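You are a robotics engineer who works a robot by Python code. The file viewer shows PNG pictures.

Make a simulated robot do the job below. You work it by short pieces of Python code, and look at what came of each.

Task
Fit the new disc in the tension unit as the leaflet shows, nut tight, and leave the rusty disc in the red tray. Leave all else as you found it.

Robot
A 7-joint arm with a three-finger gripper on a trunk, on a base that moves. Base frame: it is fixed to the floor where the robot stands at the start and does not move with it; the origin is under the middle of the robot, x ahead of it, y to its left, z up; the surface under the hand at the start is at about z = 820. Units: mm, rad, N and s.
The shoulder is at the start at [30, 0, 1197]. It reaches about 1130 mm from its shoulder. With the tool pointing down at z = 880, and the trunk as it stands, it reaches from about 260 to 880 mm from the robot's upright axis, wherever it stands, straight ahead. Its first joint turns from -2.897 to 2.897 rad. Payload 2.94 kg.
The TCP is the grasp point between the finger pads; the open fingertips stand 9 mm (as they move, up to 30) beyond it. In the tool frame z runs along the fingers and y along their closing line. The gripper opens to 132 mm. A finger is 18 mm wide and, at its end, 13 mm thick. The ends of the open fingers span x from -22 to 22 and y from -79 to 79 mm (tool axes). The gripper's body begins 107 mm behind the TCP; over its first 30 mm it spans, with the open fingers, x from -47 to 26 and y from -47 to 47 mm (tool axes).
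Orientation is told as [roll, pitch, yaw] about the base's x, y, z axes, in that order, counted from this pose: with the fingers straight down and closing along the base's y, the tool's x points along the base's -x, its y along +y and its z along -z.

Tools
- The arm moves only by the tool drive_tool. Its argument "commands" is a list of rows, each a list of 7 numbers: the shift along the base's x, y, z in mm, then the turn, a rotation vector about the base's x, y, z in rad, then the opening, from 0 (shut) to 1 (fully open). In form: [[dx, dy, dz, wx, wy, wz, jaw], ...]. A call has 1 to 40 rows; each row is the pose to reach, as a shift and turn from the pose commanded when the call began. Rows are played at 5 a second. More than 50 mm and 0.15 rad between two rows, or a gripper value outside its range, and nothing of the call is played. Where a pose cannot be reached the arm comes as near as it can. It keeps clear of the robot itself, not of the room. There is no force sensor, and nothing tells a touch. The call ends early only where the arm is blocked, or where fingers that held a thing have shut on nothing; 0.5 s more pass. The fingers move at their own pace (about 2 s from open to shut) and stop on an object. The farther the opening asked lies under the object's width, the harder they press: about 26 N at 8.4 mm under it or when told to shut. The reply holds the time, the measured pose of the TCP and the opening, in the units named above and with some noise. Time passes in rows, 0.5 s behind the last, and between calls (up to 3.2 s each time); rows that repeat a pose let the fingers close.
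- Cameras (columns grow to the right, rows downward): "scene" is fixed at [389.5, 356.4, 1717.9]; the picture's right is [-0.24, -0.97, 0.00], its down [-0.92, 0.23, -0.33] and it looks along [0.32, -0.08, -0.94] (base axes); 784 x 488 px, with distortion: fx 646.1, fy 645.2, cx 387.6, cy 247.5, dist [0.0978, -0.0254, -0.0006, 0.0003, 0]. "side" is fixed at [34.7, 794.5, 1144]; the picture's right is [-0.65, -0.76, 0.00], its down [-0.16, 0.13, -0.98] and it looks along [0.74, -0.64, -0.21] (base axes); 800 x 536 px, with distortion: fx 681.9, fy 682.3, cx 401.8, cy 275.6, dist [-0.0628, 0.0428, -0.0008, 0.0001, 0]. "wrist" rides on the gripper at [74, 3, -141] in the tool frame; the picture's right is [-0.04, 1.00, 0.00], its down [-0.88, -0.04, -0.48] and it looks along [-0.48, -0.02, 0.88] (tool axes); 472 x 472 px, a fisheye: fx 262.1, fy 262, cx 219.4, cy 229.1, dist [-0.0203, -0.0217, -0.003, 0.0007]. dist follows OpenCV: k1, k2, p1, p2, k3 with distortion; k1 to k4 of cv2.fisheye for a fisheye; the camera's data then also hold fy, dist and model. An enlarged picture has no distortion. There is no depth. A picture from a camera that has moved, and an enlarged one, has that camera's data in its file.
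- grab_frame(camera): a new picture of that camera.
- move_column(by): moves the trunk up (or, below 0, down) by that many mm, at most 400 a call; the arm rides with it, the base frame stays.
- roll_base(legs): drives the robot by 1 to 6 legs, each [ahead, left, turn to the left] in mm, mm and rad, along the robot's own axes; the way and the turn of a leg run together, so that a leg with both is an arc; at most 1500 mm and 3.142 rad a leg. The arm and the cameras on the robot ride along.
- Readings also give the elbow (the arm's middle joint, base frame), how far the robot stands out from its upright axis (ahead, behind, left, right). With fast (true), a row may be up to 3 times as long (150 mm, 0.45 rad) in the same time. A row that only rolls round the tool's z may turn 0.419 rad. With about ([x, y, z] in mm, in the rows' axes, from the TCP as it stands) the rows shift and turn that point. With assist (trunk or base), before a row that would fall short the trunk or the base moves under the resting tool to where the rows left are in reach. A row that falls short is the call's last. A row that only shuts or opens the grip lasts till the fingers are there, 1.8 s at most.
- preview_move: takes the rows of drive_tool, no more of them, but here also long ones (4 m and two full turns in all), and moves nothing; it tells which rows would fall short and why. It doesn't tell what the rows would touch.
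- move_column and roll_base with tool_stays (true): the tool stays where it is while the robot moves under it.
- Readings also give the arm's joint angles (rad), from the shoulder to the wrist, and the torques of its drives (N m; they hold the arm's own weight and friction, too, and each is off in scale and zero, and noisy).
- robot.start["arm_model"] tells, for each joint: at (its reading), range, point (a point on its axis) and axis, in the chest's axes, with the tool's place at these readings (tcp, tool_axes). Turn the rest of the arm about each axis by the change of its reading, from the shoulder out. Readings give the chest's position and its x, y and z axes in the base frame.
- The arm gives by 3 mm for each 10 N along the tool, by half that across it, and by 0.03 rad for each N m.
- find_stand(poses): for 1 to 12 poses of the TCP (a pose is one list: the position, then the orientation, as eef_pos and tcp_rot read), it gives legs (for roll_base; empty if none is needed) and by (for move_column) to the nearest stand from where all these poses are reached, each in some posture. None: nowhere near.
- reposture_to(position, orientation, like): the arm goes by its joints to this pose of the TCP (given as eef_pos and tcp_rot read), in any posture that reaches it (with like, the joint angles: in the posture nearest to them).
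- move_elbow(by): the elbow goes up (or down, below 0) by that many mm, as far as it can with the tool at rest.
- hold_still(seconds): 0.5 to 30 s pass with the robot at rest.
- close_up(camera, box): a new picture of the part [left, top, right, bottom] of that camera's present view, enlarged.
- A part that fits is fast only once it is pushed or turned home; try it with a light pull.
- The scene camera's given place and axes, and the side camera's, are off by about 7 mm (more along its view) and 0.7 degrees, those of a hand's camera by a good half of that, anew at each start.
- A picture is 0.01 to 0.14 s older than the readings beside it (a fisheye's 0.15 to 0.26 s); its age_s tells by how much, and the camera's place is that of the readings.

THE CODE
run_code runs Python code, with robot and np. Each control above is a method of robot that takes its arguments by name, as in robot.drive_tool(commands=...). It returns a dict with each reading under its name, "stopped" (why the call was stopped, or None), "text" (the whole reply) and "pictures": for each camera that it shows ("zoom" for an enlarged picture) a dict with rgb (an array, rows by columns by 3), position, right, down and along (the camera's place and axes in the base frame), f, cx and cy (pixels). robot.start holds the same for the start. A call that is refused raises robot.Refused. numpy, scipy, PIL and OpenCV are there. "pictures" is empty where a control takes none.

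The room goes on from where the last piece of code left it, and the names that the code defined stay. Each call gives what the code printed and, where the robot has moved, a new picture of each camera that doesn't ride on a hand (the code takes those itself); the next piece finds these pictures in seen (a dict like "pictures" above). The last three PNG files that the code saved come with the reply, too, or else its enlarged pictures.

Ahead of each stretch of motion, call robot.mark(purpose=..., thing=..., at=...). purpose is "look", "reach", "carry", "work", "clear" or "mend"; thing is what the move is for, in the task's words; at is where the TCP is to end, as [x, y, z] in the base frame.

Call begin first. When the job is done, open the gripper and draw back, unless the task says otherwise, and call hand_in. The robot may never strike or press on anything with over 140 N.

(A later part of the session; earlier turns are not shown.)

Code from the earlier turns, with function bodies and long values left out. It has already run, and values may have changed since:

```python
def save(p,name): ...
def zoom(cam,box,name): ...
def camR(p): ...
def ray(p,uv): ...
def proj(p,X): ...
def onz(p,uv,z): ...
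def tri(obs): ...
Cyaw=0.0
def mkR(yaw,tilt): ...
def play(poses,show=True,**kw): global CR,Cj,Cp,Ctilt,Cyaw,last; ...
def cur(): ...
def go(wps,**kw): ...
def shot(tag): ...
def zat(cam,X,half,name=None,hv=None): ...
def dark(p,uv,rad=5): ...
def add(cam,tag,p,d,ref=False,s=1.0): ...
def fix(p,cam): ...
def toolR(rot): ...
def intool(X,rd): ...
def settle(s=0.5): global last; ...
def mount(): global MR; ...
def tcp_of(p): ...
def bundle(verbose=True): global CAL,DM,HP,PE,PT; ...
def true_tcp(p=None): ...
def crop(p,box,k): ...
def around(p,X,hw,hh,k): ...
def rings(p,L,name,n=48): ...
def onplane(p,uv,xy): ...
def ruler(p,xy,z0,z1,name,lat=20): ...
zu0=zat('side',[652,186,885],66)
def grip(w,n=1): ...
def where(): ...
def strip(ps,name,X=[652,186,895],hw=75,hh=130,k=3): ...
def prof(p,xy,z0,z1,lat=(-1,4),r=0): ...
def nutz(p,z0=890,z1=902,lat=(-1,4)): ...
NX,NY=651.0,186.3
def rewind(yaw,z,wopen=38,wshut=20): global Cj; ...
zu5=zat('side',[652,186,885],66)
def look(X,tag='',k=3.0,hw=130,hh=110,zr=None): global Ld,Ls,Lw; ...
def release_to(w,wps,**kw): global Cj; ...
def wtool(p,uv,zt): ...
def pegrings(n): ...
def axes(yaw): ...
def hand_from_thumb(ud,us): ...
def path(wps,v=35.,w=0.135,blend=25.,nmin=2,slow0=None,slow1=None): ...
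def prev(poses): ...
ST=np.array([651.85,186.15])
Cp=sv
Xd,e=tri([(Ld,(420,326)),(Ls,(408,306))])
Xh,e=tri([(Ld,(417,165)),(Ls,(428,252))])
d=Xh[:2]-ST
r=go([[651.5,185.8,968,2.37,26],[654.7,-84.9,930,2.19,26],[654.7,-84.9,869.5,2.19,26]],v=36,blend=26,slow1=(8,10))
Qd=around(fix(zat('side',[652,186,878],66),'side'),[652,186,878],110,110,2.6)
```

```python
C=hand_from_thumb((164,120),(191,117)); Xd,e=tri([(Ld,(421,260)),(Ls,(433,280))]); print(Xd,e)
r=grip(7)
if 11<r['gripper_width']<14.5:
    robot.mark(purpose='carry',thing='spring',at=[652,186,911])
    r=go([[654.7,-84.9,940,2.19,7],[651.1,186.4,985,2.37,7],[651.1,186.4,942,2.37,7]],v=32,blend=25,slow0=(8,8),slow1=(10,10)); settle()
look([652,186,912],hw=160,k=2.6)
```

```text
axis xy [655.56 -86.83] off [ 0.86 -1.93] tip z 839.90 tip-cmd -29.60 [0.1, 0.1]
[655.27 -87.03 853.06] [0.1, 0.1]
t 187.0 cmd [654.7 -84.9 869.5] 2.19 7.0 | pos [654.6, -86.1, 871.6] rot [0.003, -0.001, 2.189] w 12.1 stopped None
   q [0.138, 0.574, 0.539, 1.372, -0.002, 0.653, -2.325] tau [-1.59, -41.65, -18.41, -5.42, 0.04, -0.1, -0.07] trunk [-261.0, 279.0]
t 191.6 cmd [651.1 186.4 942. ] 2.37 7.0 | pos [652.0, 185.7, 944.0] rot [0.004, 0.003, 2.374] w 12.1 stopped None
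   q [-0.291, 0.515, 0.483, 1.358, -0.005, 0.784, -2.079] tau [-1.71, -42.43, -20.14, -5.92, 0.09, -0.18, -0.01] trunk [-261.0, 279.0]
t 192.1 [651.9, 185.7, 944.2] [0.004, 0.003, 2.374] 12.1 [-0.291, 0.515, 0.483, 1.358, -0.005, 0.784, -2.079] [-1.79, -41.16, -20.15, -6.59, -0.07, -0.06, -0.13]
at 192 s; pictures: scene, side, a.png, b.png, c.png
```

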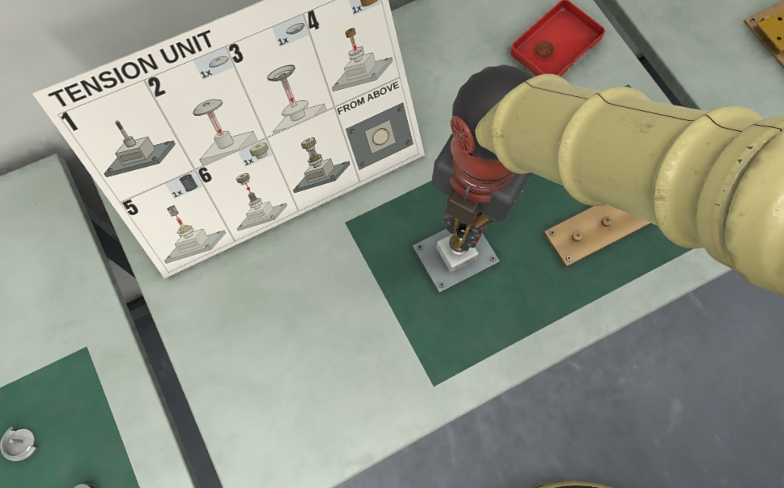

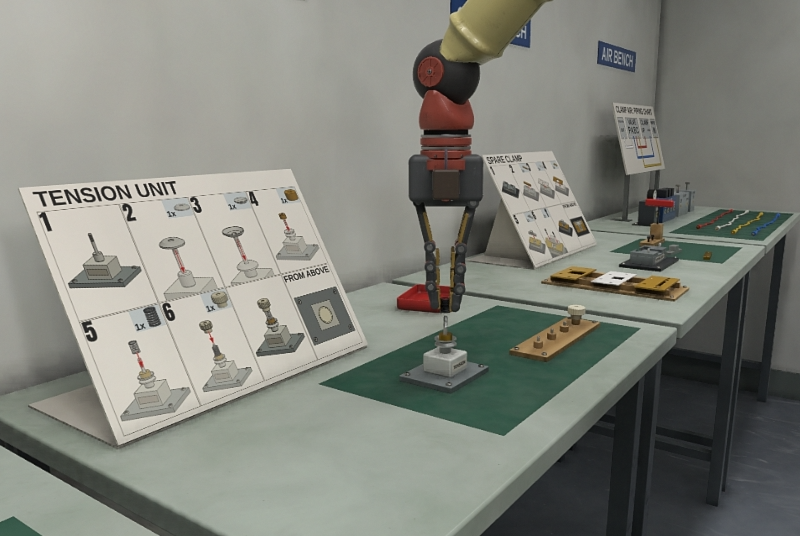

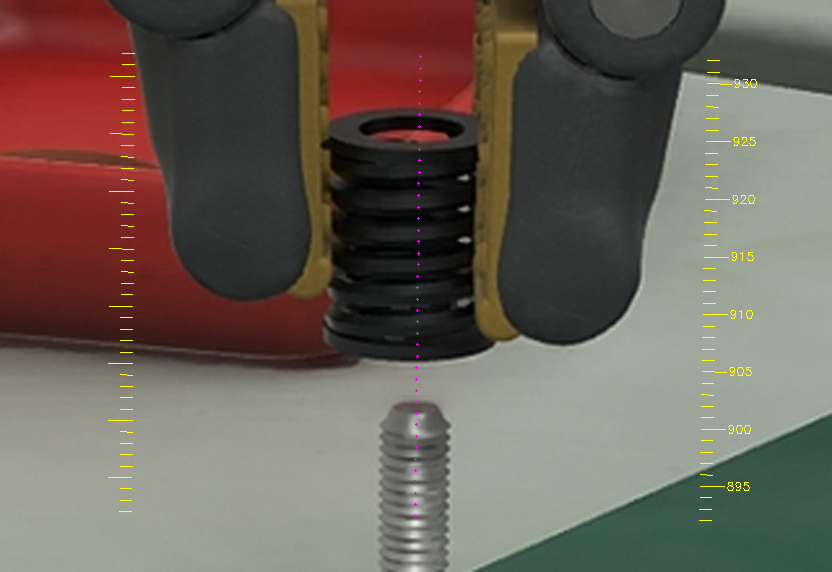

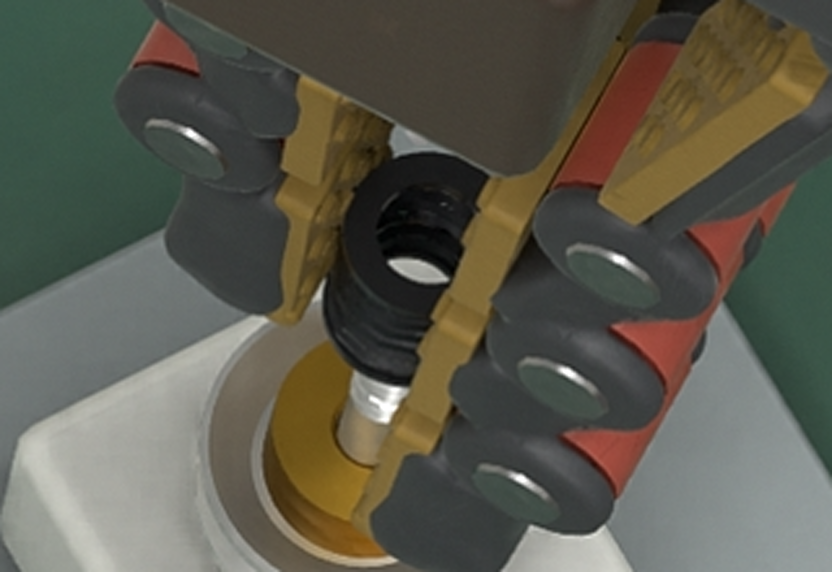

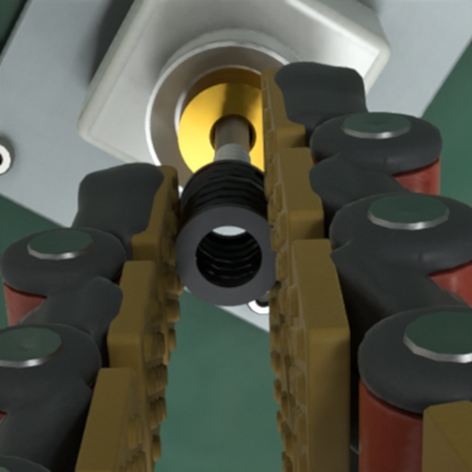

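```python
Xh,e=tri([(Ld,(411,129)),(Ls,(429,234))]); d=Xh[:2]-ST; print(Xh,e,d)
if np.linalg.norm(d)<1.8:
    xy=Cp[:2]-0.8*d; zs=Cp[2]-(Xh[2]-895.0)-0.5
    r=go([[*xy,938,2.37,7],[*xy,zs,2.37,7]],v=10,blend=2,slow0=(10,6),slow1=(3,4))
    look([652,186,884],hw=160,k=2.6)
```

```text
[652.09 186.69 925.79] [0.1, 0.1] [0.24 0.54]
t 194.0 cmd [650.91 185.97 910.71] 2.37 7.0 | pos [650.8, 185.2, 912.2] rot [0.004, 0.003, 2.374] w 12.1 stopped None
   q [-0.29, 0.565, 0.473, 1.368, -0.005, 0.731, -2.079] tau [-1.42, -40.86, -18.38, -5.64, 0.07, 0.1, -0.23] trunk [-261.0, 279.0]
at 194 s; pictures: scene, side, a.png, b.png, c.png
```

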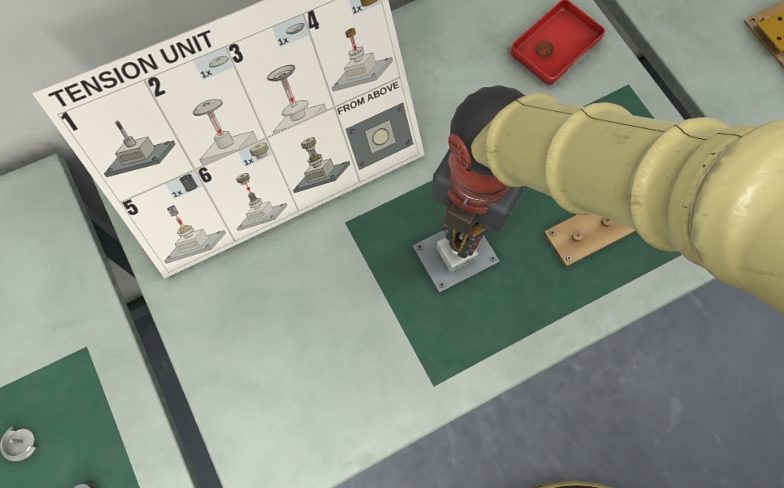

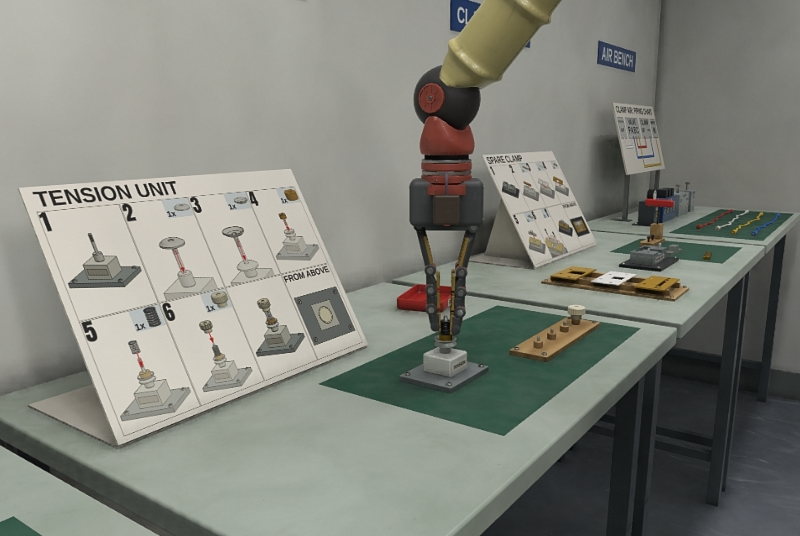

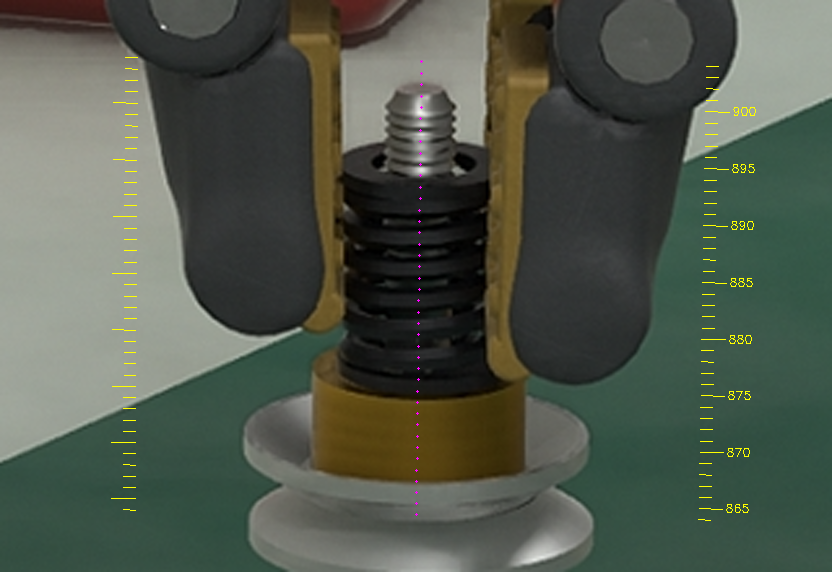

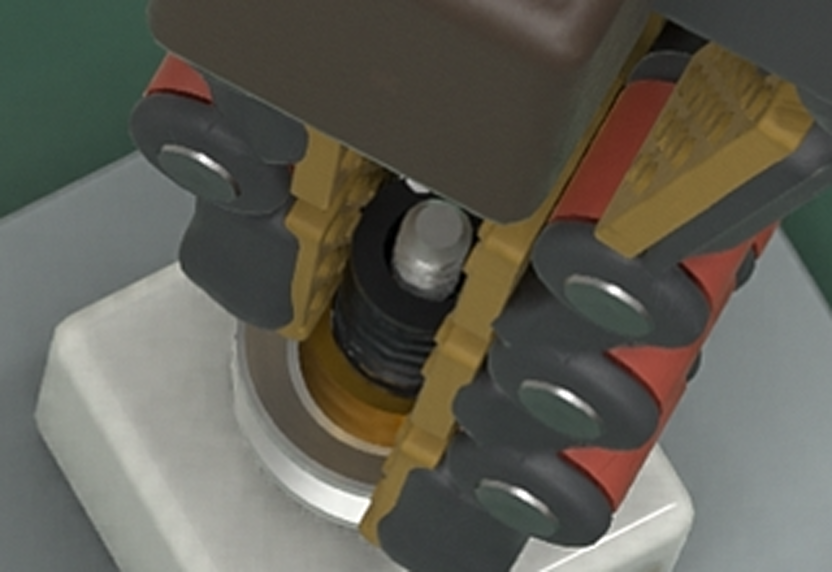

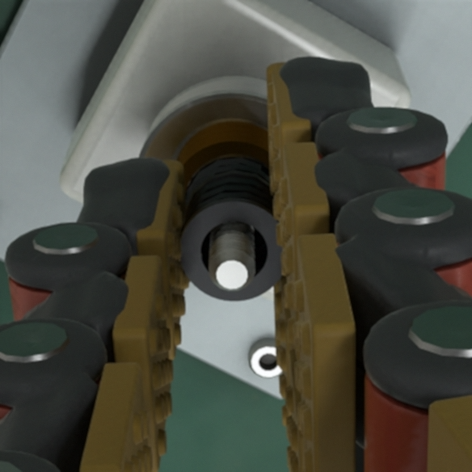

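```python
robot.mark(purpose='clear',thing='spring',at=[652,186,911])
grip(26)
robot.mark(purpose='reach',thing='nut',at=[667.6,-136,871])
r=go([[650.9,186,968,2.37,32],[666.7,-134.8,935,2.17,40],[666.7,-134.8,870.0,2.17,40]],v=36,blend=26,slow1=(8,10))
look(PT['p3']+[0,0,10],hw=160,k=2.6)
```

```text
t 195.0 cmd [650.91 185.97 910.71] 2.37 26.0 | pos [649.5, 183.9, 913.1] rot [0.006, 0.003, 2.374] w 26.0 stopped None
   q [-0.29, 0.565, 0.475, 1.368, -0.005, 0.731, -2.079] tau [-1.36, -43.2, -20.51, -6.17, -0.16, -0.06, -0.13] trunk [-261.0, 279.0]
t 199.3 cmd [ 666.7 -134.8  870. ] 2.17 40.0 | pos [666.4, -136.4, 872.1] rot [0.001, -0.001, 2.169] w 40.1 stopped None
   q [0.213, 0.627, 0.499, 1.328, 0.002, 0.684, -2.384] tau [-1.59, -43.31, -20.47, -6.85, -0.09, 0.02, -0.12] trunk [-261.0, 279.0]
at 199 s; pictures: scene, side, a.png, b.png, c.png
```

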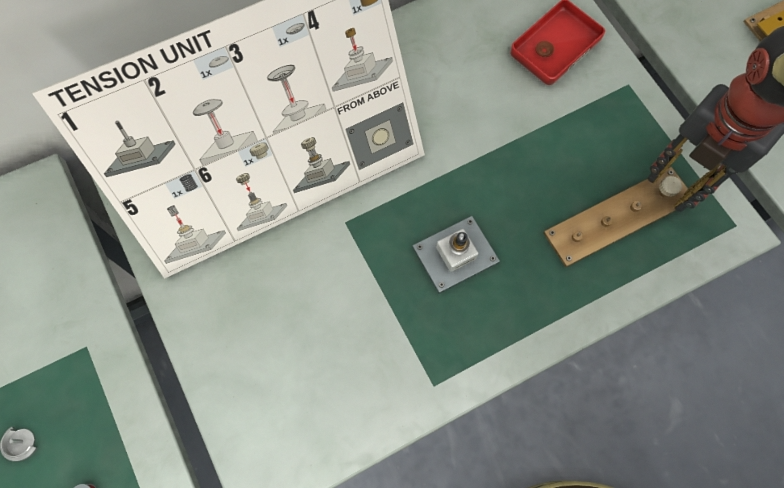

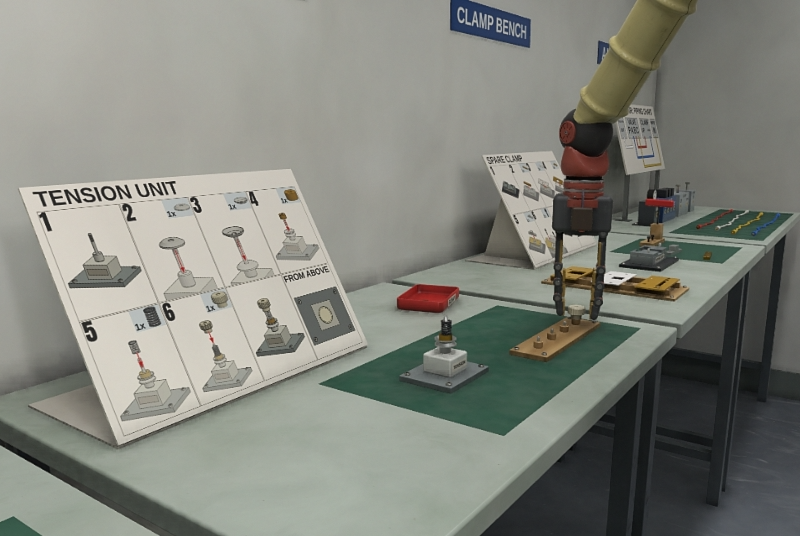

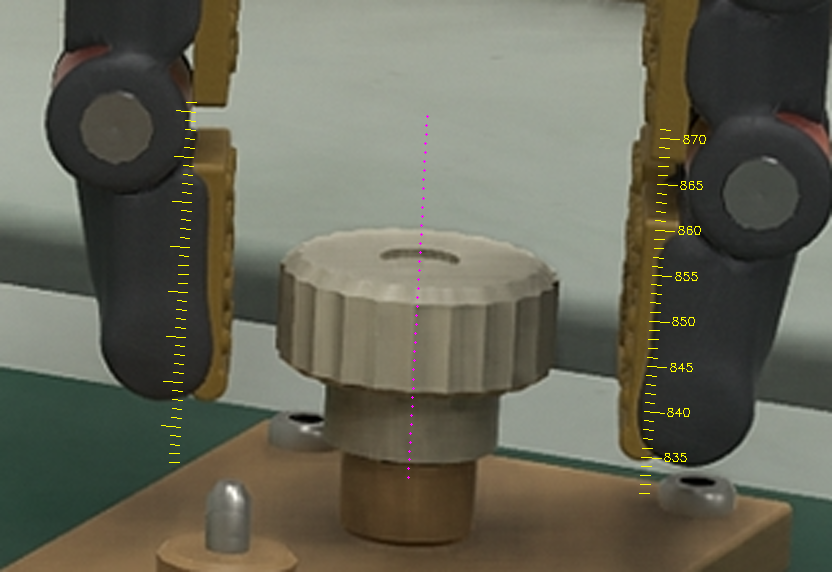

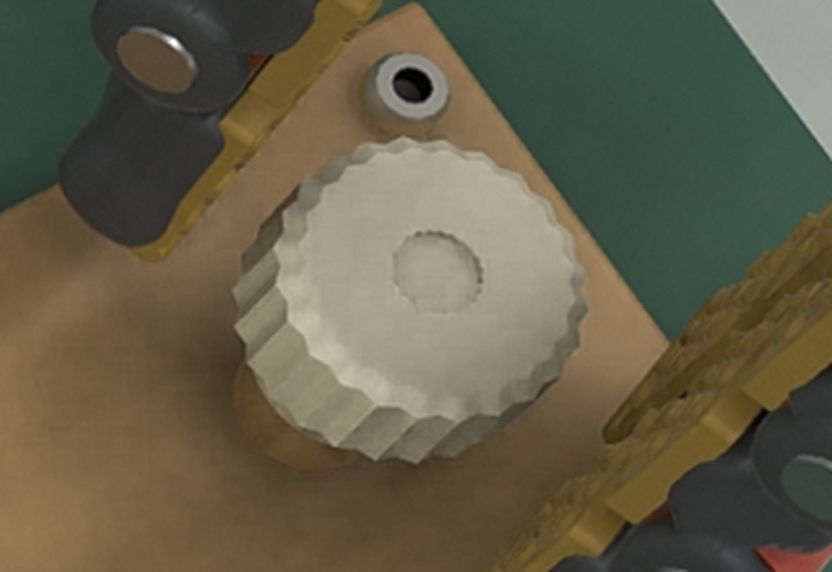

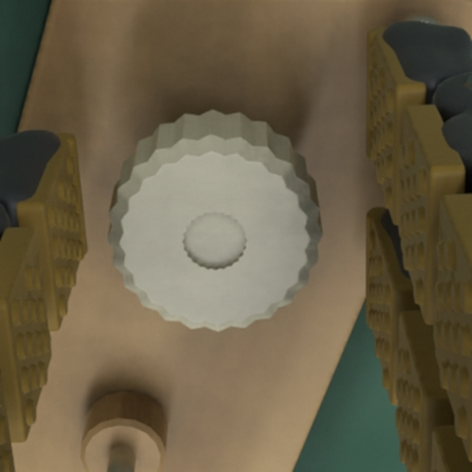

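```python
C=hand_from_thumb((116,127),(157,60)); Xd,e=tri([(Ld,(420,257)),(Ls,(438,273))]); print(Xd,e)
ex,ey=axes(Cyaw); d=(Xd-0.4*ey-C)[:2]; print(d)
xy=Cp[:2]+np.clip(d,-1.5,1.5)
r=play([[*xy,870,2.17,20]]*2)
if 26<r['gripper_width']<29:
    robot.mark(purpose='carry',thing='nut',at=[652,186,934])
    r=go([[*xy,940,2.17,20],[NX,NY,985,3.15,20],[NX,NY,942,3.15,20]],v=32,blend=25,slow0=(8,8),slow1=(10,10)); settle()
look([652,186,912],hw=160,k=2.6)
```

```text
axis xy [ 667.76 -138.43] off [ 1.06 -3.63] tip z 840.68 tip-cmd -29.32 [0.1, 0.1]
[ 667.79 -136.45  855.33] [0.1, 0.1]
[0.36 2.21]
t 200.5 cmd [ 667.06 -133.3   870.  ] 2.17 20.0 | pos [668.8, -134.2, 871.9] rot [0.002, -0.001, 2.169] w 27.1 stopped None
   q [0.209, 0.628, 0.497, 1.325, 0.002, 0.688, -2.381] tau [-1.2, -43.8, -19.79, -6.35, -0.09, -0.11, -0.04] trunk [-261.0, 279.0]
t 205.5 cmd [651.  186.3 942. ] 3.15 20.0 | pos [650.7, 184.0, 944.8] rot [0.002, -0.002, -3.132] w 27.1 stopped None
   q [-0.29, 0.515, 0.471, 1.37, -0.002, 0.78, -2.861] tau [-0.93, -41.9, -20.62, -6.85, 0.06, -0.21, -0.19] trunk [-261.0, 279.0]
t 206.0 [650.8, 184.2, 944.7] [0.003, -0.002, -3.132] 27.1 [-0.29, 0.517, 0.471, 1.37, -0.002, 0.78, -2.859] [-0.91, -42.4, -20.08, -6.98, -0.06, -0.1, -0.16]
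at 206 s; pictures: scene, side, a.png, b.png, c.png
```

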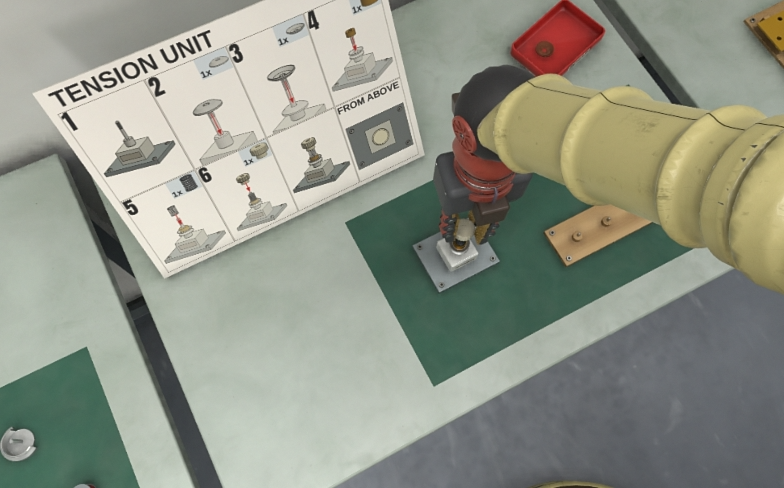

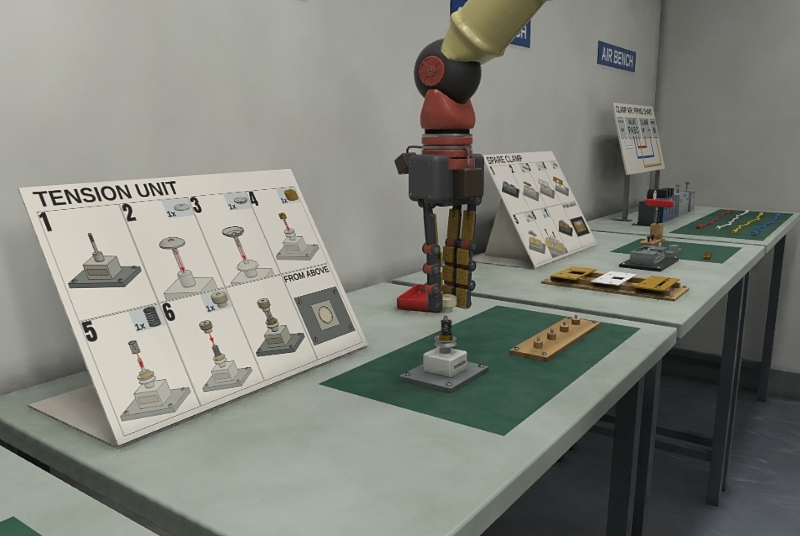

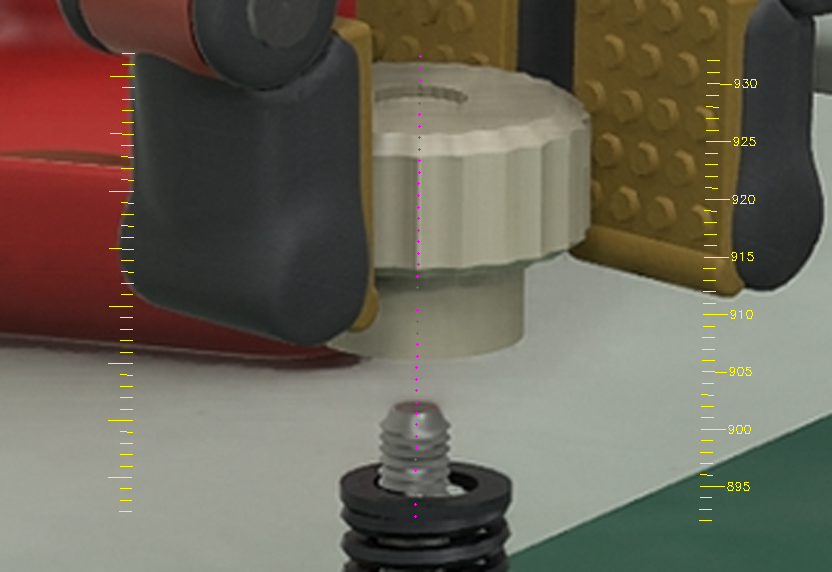

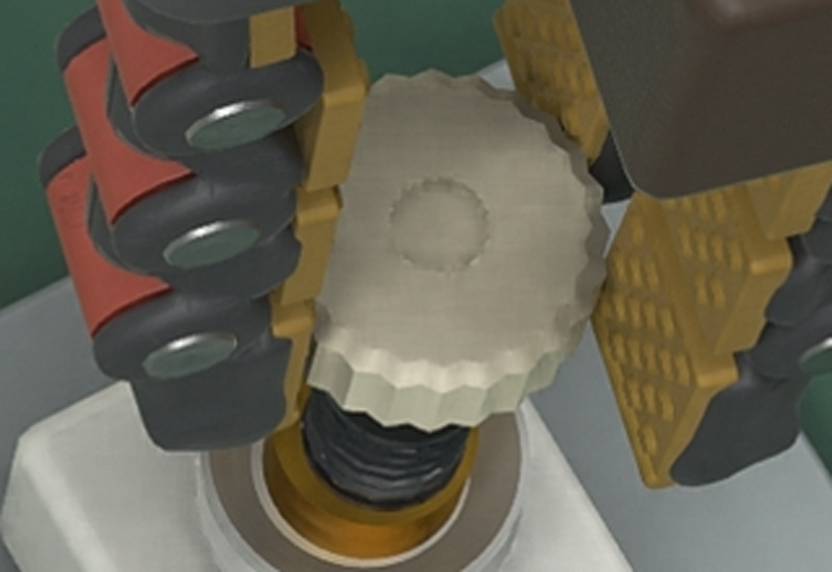

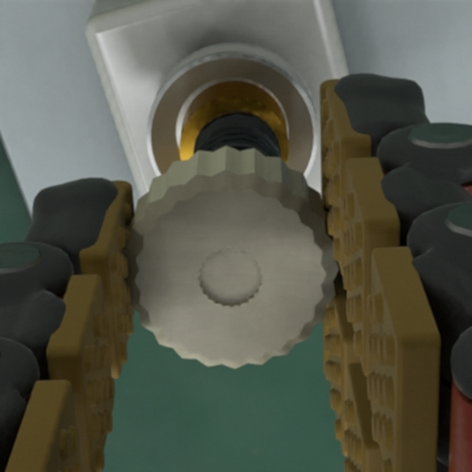

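```python
Xh,e=tri([(Ld,(418,97)),(Ls,(439,224))]); d=Xh[:2]-ST; print(Xh,e,d)
off=Cp[2]-(Xh[2]-20.3); print('cmd - nut bottom',off)
if np.linalg.norm(d)<1.5:
    xy=Cp[:2]-0.8*d
    r=go([[*xy,938,3.15,20],[*xy,898.8+off-1.3,3.15,20]],v=4,blend=2)
    zv0=zat('side',[652,186,885],66); print(nutz(zv0,894,904)); strip([zu5,zv0],'a.png')
```

```text
[651.83 186.2  928.53] [0.1, 0.1] [-0.02  0.05]
cmd - nut bottom 33.77136309775267
t 207.1 cmd [651.02 186.26 931.27] 3.15 20.0 | pos [651.3, 186.1, 935.0] rot [0.002, -0.002, -3.134] w 27.1 stopped None
   q [-0.29, 0.529, 0.476, 1.365, -0.002, 0.768, -2.859] tau [-0.8, -40.67, -20.7, -7.12, -0.4, -0.88, -0.16] trunk [-261.0, 279.0]
898.7499999999957
at 207 s; pictures: scene, side, a.png
```

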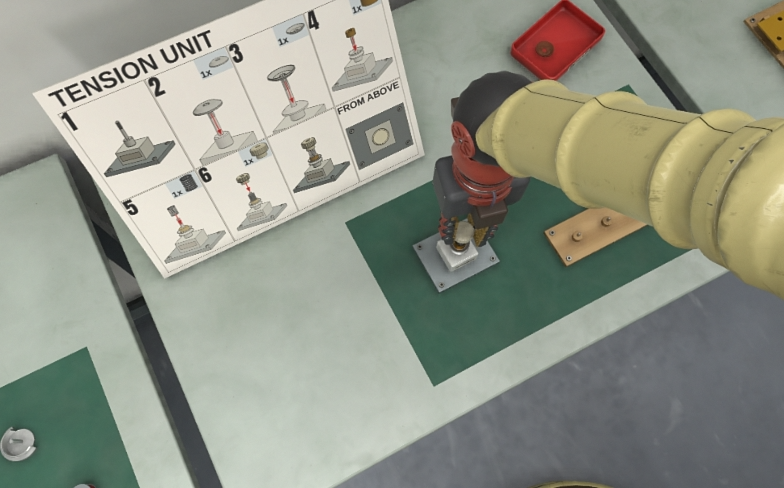

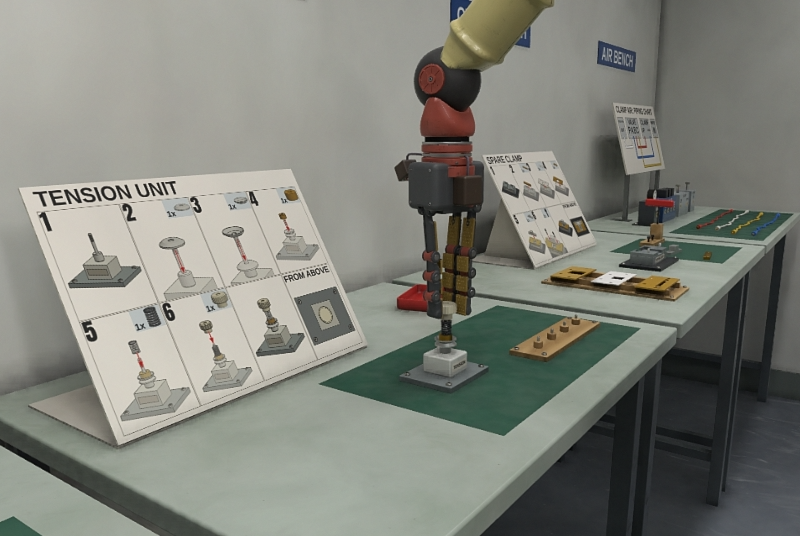

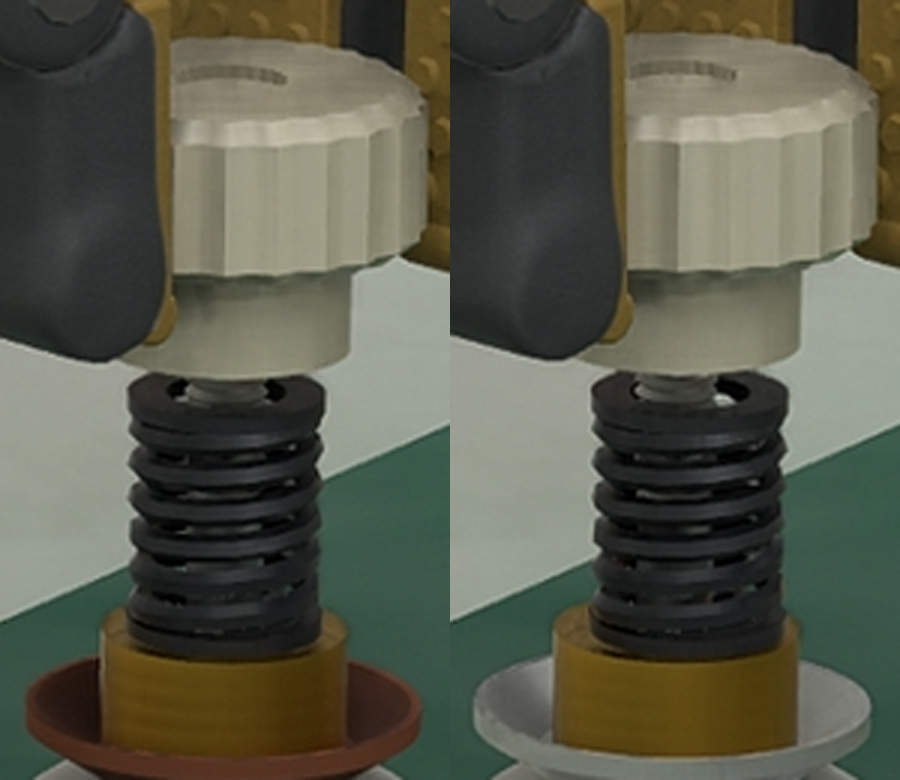

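```python
robot.mark(purpose='work',thing='nut',at=[652,186,931])
r=go([[NX,NY,930.1,-2.6,20]],w=0.32)
zv1=zat('side',[652,186,885],66); print(nutz(zv1,893,902,lat=(5,6.5))); strip([zv0,zv1],'a.png')
```

```text
t 211.6 cmd [651.  186.3 930.1] -2.6 20.0 | pos [649.9, 186.1, 934.3] rot [-0.002, -0.008, -2.595] w 27.1 stopped None
   q [-0.288, 0.529, 0.49, 1.349, 0.0, 0.775, 2.882] tau [-1.29, -38.62, -19.26, -7.48, -0.67, -1.61, -0.12] trunk [-261.0, 279.0]
897.8999999999955
at 212 s; pictures: scene, side, a.png
```

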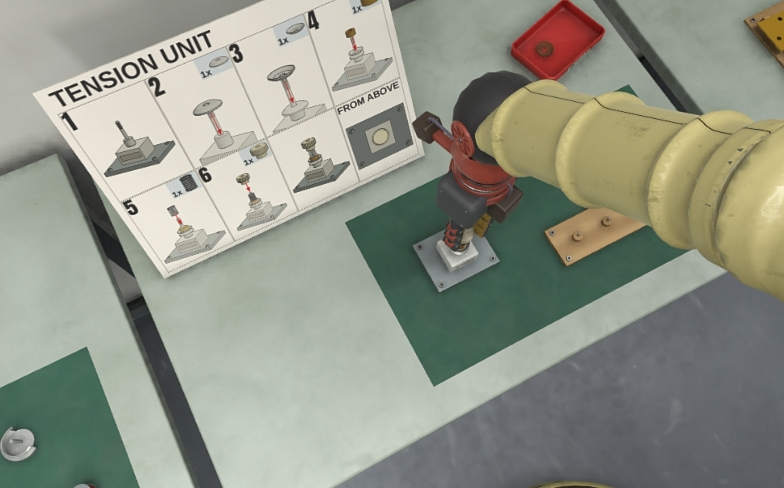

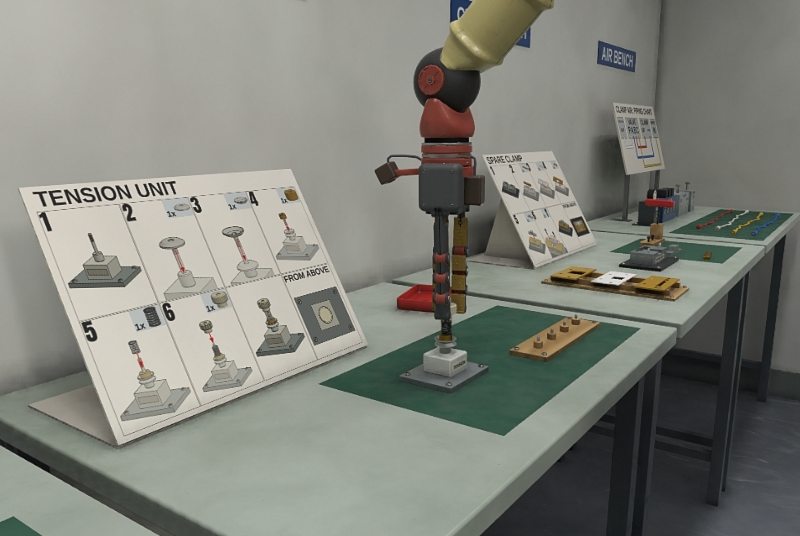

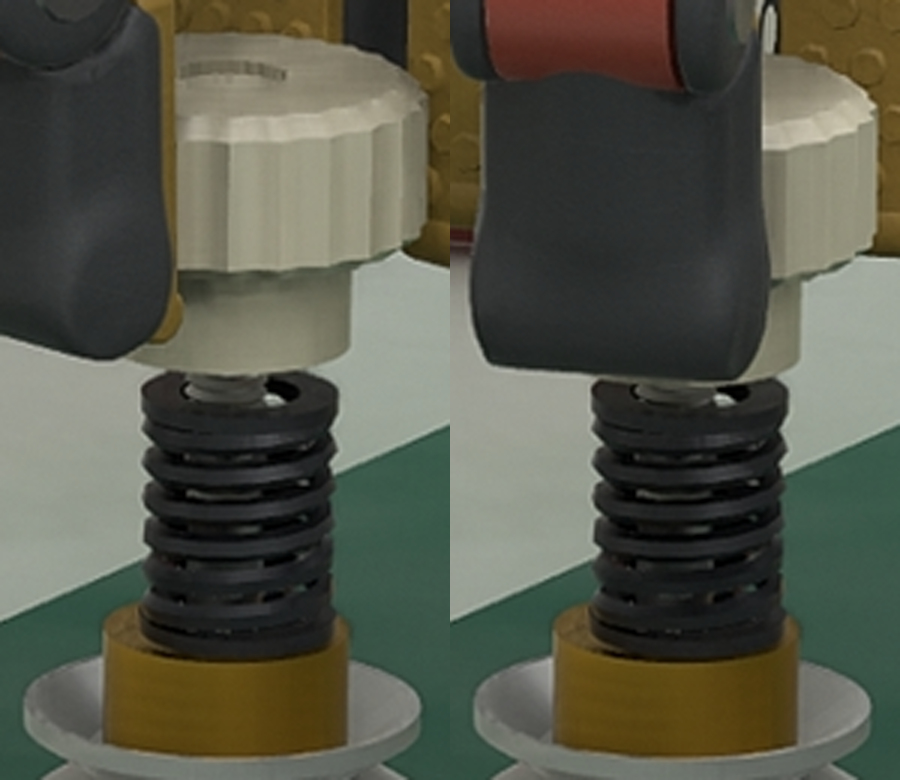

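```python
NX,NY=650.6,186.4
zn=897.85; zprev=zv1
for i in range(2):
    rewind(3.15,zn+33.4)
    za=nutz(zat('side',[652,186,885],66),892,902); 
    r=go([[NX,NY,zn+32.4,-2.6,20]],w=0.36)
    zv=zat('side',[652,186,885],66); z2=nutz(zv,892,902,lat=(5,6.5)); print('nut',za,z2); strip([zprev,zv],'a.png'); zprev=zv
    dd=zn-z2; zn=z2
    if r['stopped'] or abs(dd-0.92)>0.25: break
```

```text
t 217.9 cmd [650.6  186.4  931.25] 3.15 20.0 | pos [649.9, 185.3, 933.0] rot [0.001, -0.001, -3.132] w 27.1 stopped None
   q [-0.29, 0.518, 0.501, 1.351, -0.002, 0.768, -2.862] tau [-1.89, -42.22, -20.71, -6.87, 0.01, -0.02, -0.1] trunk [-261.0, 279.0]
t 222.2 cmd [650.6  186.4  930.25] -2.6 20.0 | pos [650.6, 184.8, 932.8] rot [0.001, -0.004, -2.6] w 27.1 stopped None
   q [-0.288, 0.539, 0.468, 1.368, 0.002, 0.766, 2.885] tau [-0.93, -42.7, -20.4, -7.44, 0.03, -1.04, -0.2] trunk [-261.0, 279.0]
nut 897.8999999999946 896.9999999999955
t 228.6 cmd [650.6 186.4 930.4] 3.15 20.0 | pos [650.7, 184.9, 933.0] rot [0.0, -0.004, -3.132] w 26.7 stopped None
   q [-0.288, 0.531, 0.483, 1.36, 0.002, 0.766, -2.864] tau [-1.1, -41.82, -21.96, -7.35, -0.5, -0.98, -0.15] trunk [-261.0, 279.0]
t 232.8 cmd [650.6 186.4 929.4] -2.6 20.0 | pos [650.0, 184.1, 930.6] rot [-0.001, -0.003, -2.598] w 26.7 stopped None
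   q [-0.29, 0.524, 0.497, 1.353, 0.002, 0.764, 2.885] tau [-2.42, -41.64, -19.92, -6.79, 0.14, 0.02, -0.09] trunk [-261.0, 279.0]
nut 896.8999999999955 896.0499999999963
at 233 s; pictures: scene, side, a.png
```

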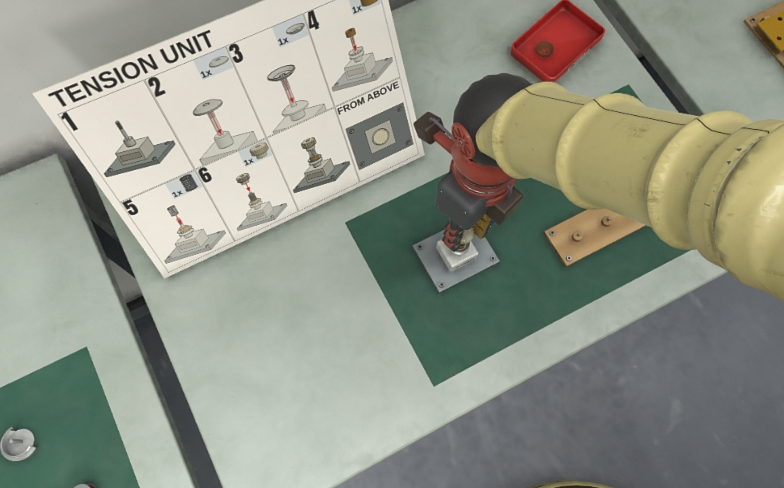

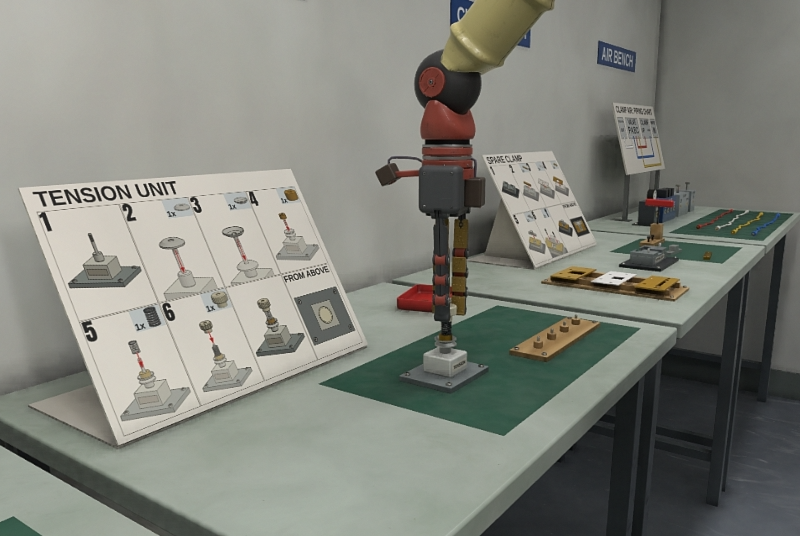

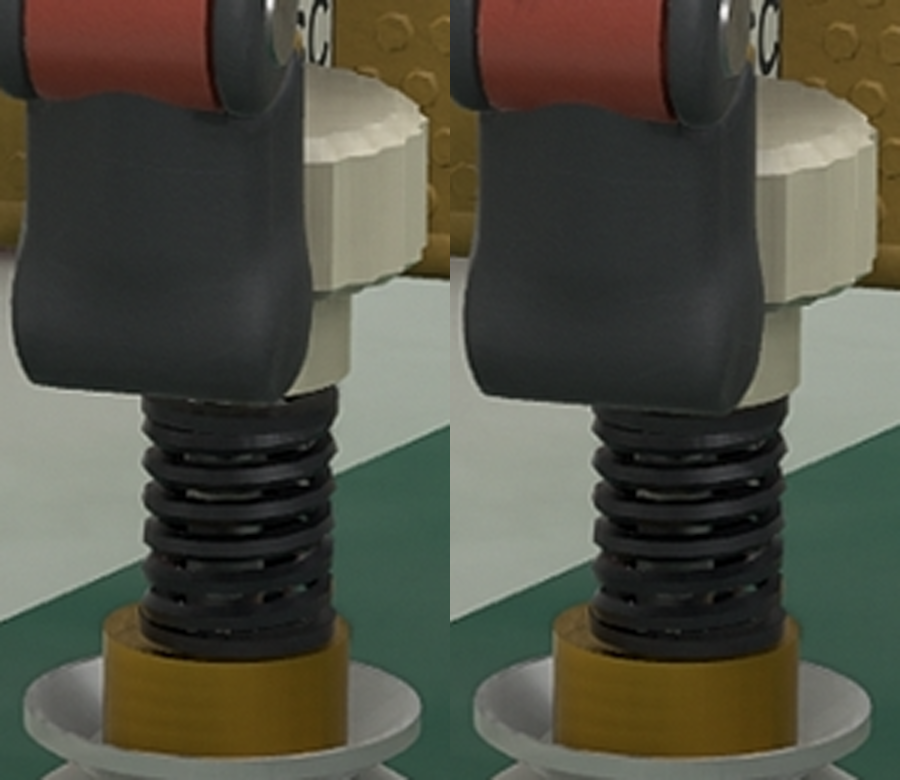

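```python
rewind(3.15,929.5)
r=go([[NX,NY,928.5,-2.6,20]],w=0.36)
print(nutz(zat('side',[652,186,885],66),892,902,lat=(5.5,7)))
rewind(2.9,928.6,wshut=17)
zv=zat('side',[652,186,885],66); print(nutz(zv,892,902)); strip([zu0,zv],'a.png')
def wfix(name=None):
    p=robot.close_up(camera='wrist',box=[170,170,262,262])['pictures']['zoom']
    if name: save(p,name)
    return p
wt0=wfix('b.png')
```

```text
t 238.7 cmd [650.6 186.4 929.5] 3.15 20.0 | pos [649.9, 184.6, 930.4] rot [-0.002, -0.005, -3.137] w 27.1 stopped None
   q [-0.288, 0.546, 0.454, 1.381, 0.005, 0.759, -2.862] tau [-1.12, -43.46, -21.92, -8.25, -0.05, -0.91, -0.17] trunk [-261.0, 279.0]
t 243.0 cmd [650.6 186.4 928.5] -2.6 20.0 | pos [649.6, 184.3, 930.2] rot [0.001, -0.003, -2.601] w 27.1 stopped None
   q [-0.29, 0.538, 0.475, 1.367, 0.0, 0.761, 2.889] tau [-1.26, -42.79, -21.33, -7.65, -0.38, -0.99, -0.13] trunk [-261.0, 279.0]
895.0999999999972
t 248.4 cmd [650.6 186.4 928.6] 2.9 17.0 | pos [650.7, 184.5, 928.9] rot [0.004, -0.006, 2.901] w 27.1 stopped None
   q [-0.29, 0.534, 0.485, 1.356, 0.0, 0.768, -2.611] tau [-0.8, -42.57, -20.29, -6.61, -0.11, -0.23, -0.12] trunk [-261.0, 279.0]
895.0999999999972
at 248 s; pictures: scene, side, a.png, b.png
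```

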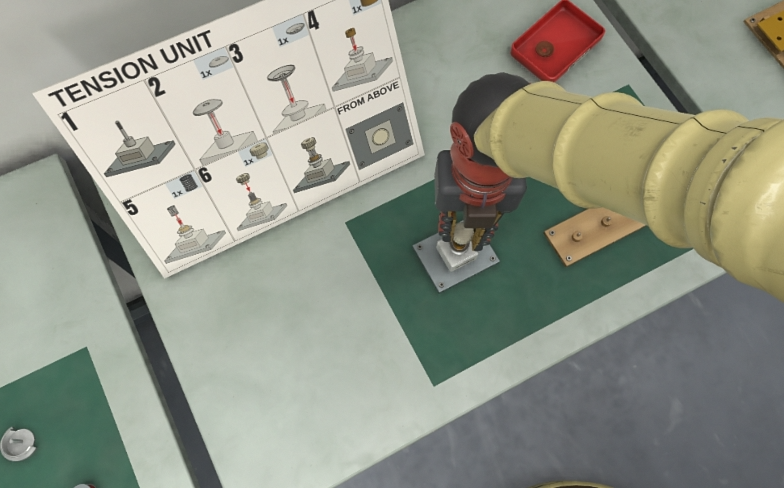

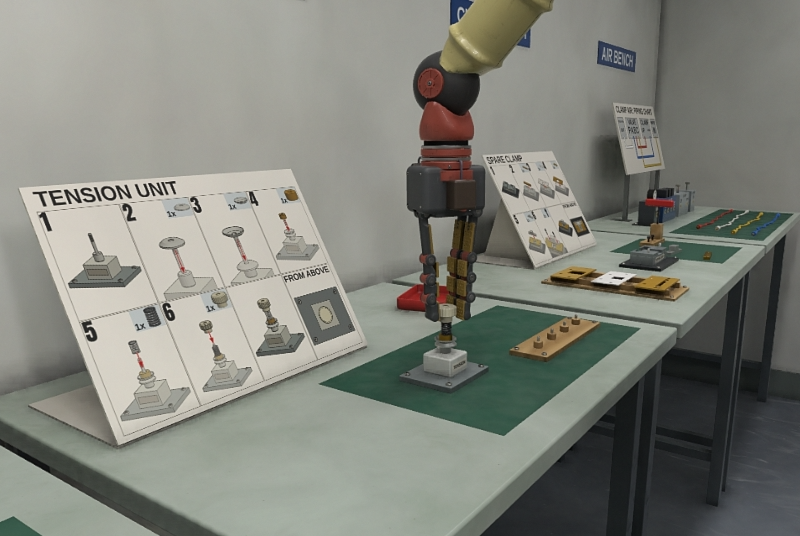

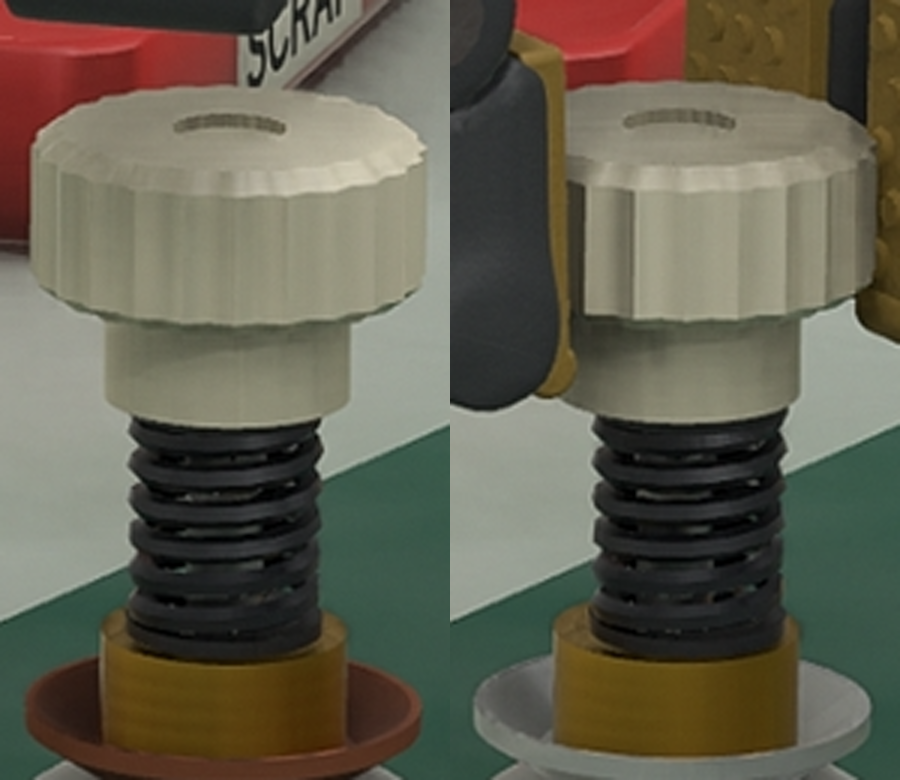

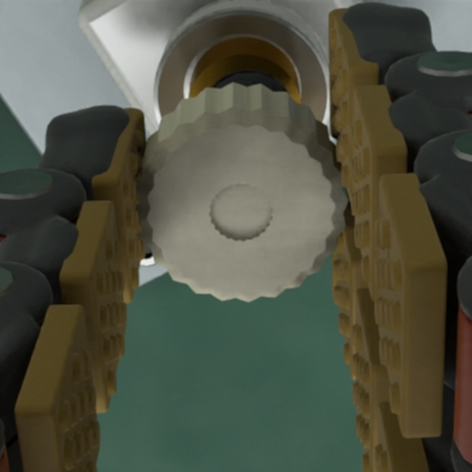

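```python
def knurl_diff(p):
    a=np.asarray(p['rgb']).astype(float); b=np.asarray(wt0['rgb']).astype(float)
    f=lambda x:((x[255:310,170:310,0]-x[255:310,170:310,1])>-12)
    return int((f(a)!=f(b)).sum())
r=go([[NX,NY,928.3,1.5,17]],w=0.3); print(knurl_diff(wfix()))
ims=[]
for i in range(7):
    if r['stopped'] or abs(r['joint torques'][6]+0.12)>0.25: break
    y=Cyaw; r=play([[NX,NY,928.2,y-0.1,17],[NX,NY,928.2,y-0.2,17]]); p=wfix('b.png'); print(knurl_diff(p))
zv=zat('side',[652,186,885],66); strip([zu0,zv],'a.png')
```

```text
t 250.2 cmd [650.6 186.4 928.3] 1.5 17.0 | pos [651.3, 184.1, 930.9] rot [0.003, 0.003, 1.498] w 27.1 stopped None
   q [-0.29, 0.532, 0.489, 1.354, -0.002, 0.764, -1.208] tau [-2.8, -42.42, -20.43, -7.12, 0.86, -0.6, -0.11] trunk [-261.0, 279.0]
69
t 250.9 cmd [650.6 186.4 928.2] 1.3 17.0 | pos [651.2, 184.2, 930.9] rot [0.001, 0.005, 1.3] w 27.1 stopped None
   q [-0.29, 0.531, 0.489, 1.354, -0.005, 0.764, -1.004] tau [-2.19, -42.13, -20.18, -6.26, 0.54, -0.13, -0.09] trunk [-261.0, 279.0]
284
t 251.7 cmd [650.6 186.4 928.2] 1.1 17.0 | pos [651.1, 184.1, 930.9] rot [0.002, 0.005, 1.097] w 27.1 stopped None
   q [-0.29, 0.532, 0.489, 1.354, -0.003, 0.766, -0.805] tau [-3.02, -42.17, -20.44, -7.15, 0.83, -0.45, -0.29] trunk [-261.0, 279.0]
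131
t 252.4 cmd [650.6 186.4 928.2] 0.9 17.0 | pos [651.0, 184.1, 930.8] rot [0.001, 0.005, 0.905] w 27.1 stopped None
   q [-0.288, 0.531, 0.49, 1.354, -0.002, 0.764, -0.614] tau [-1.74, -42.18, -20.27, -5.94, 0.56, -0.29, -0.05] trunk [-261.0, 279.0]
380
t 253.1 cmd [650.6 186.4 928.2] 0.7 17.0 | pos [650.9, 184.1, 930.8] rot [-0.001, 0.003, 0.702] w 27.1 stopped None
   q [-0.29, 0.529, 0.492, 1.356, -0.002, 0.763, -0.412] tau [-2.33, -41.61, -20.56, -6.72, 0.19, -0.24, 0.0] trunk [-261.0, 279.0]
44
t 254.0 cmd [650.6 186.4 928.2] 0.5 17.0 | pos [650.9, 184.2, 930.8] rot [0.001, 0.005, 0.506] w 27.1 stopped None
   q [-0.288, 0.532, 0.49, 1.353, -0.002, 0.766, -0.216] tau [-1.67, -42.31, -21.46, -8.27, 0.55, -0.78, 0.09] trunk [-261.0, 279.0]
44
t 254.7 cmd [650.6 186.4 928.2] 0.3 17.0 | pos [650.8, 184.2, 930.8] rot [-0.003, 0.004, 0.31] w 27.1 stopped None
   q [-0.29, 0.529, 0.492, 1.354, -0.002, 0.763, -0.019] tau [-2.31, -42.92, -20.92, -6.68, 0.71, -0.63, 0.12] trunk [-261.0, 279.0]
50
t 255.4 cmd [650.6 186.4 928.2] 0.1 17.0 | pos [651.0, 184.4, 930.7] rot [-0.004, 0.006, 0.11] w 27.1 stopped None
   q [-0.29, 0.531, 0.492, 1.354, -0.003, 0.766, 0.183] tau [-2.01, -41.61, -20.19, -7.17, 0.69, 0.01, 0.21] trunk [-261.0, 279.0]
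82
at 255 s; pictures: scene, side, b.png, a.png
```

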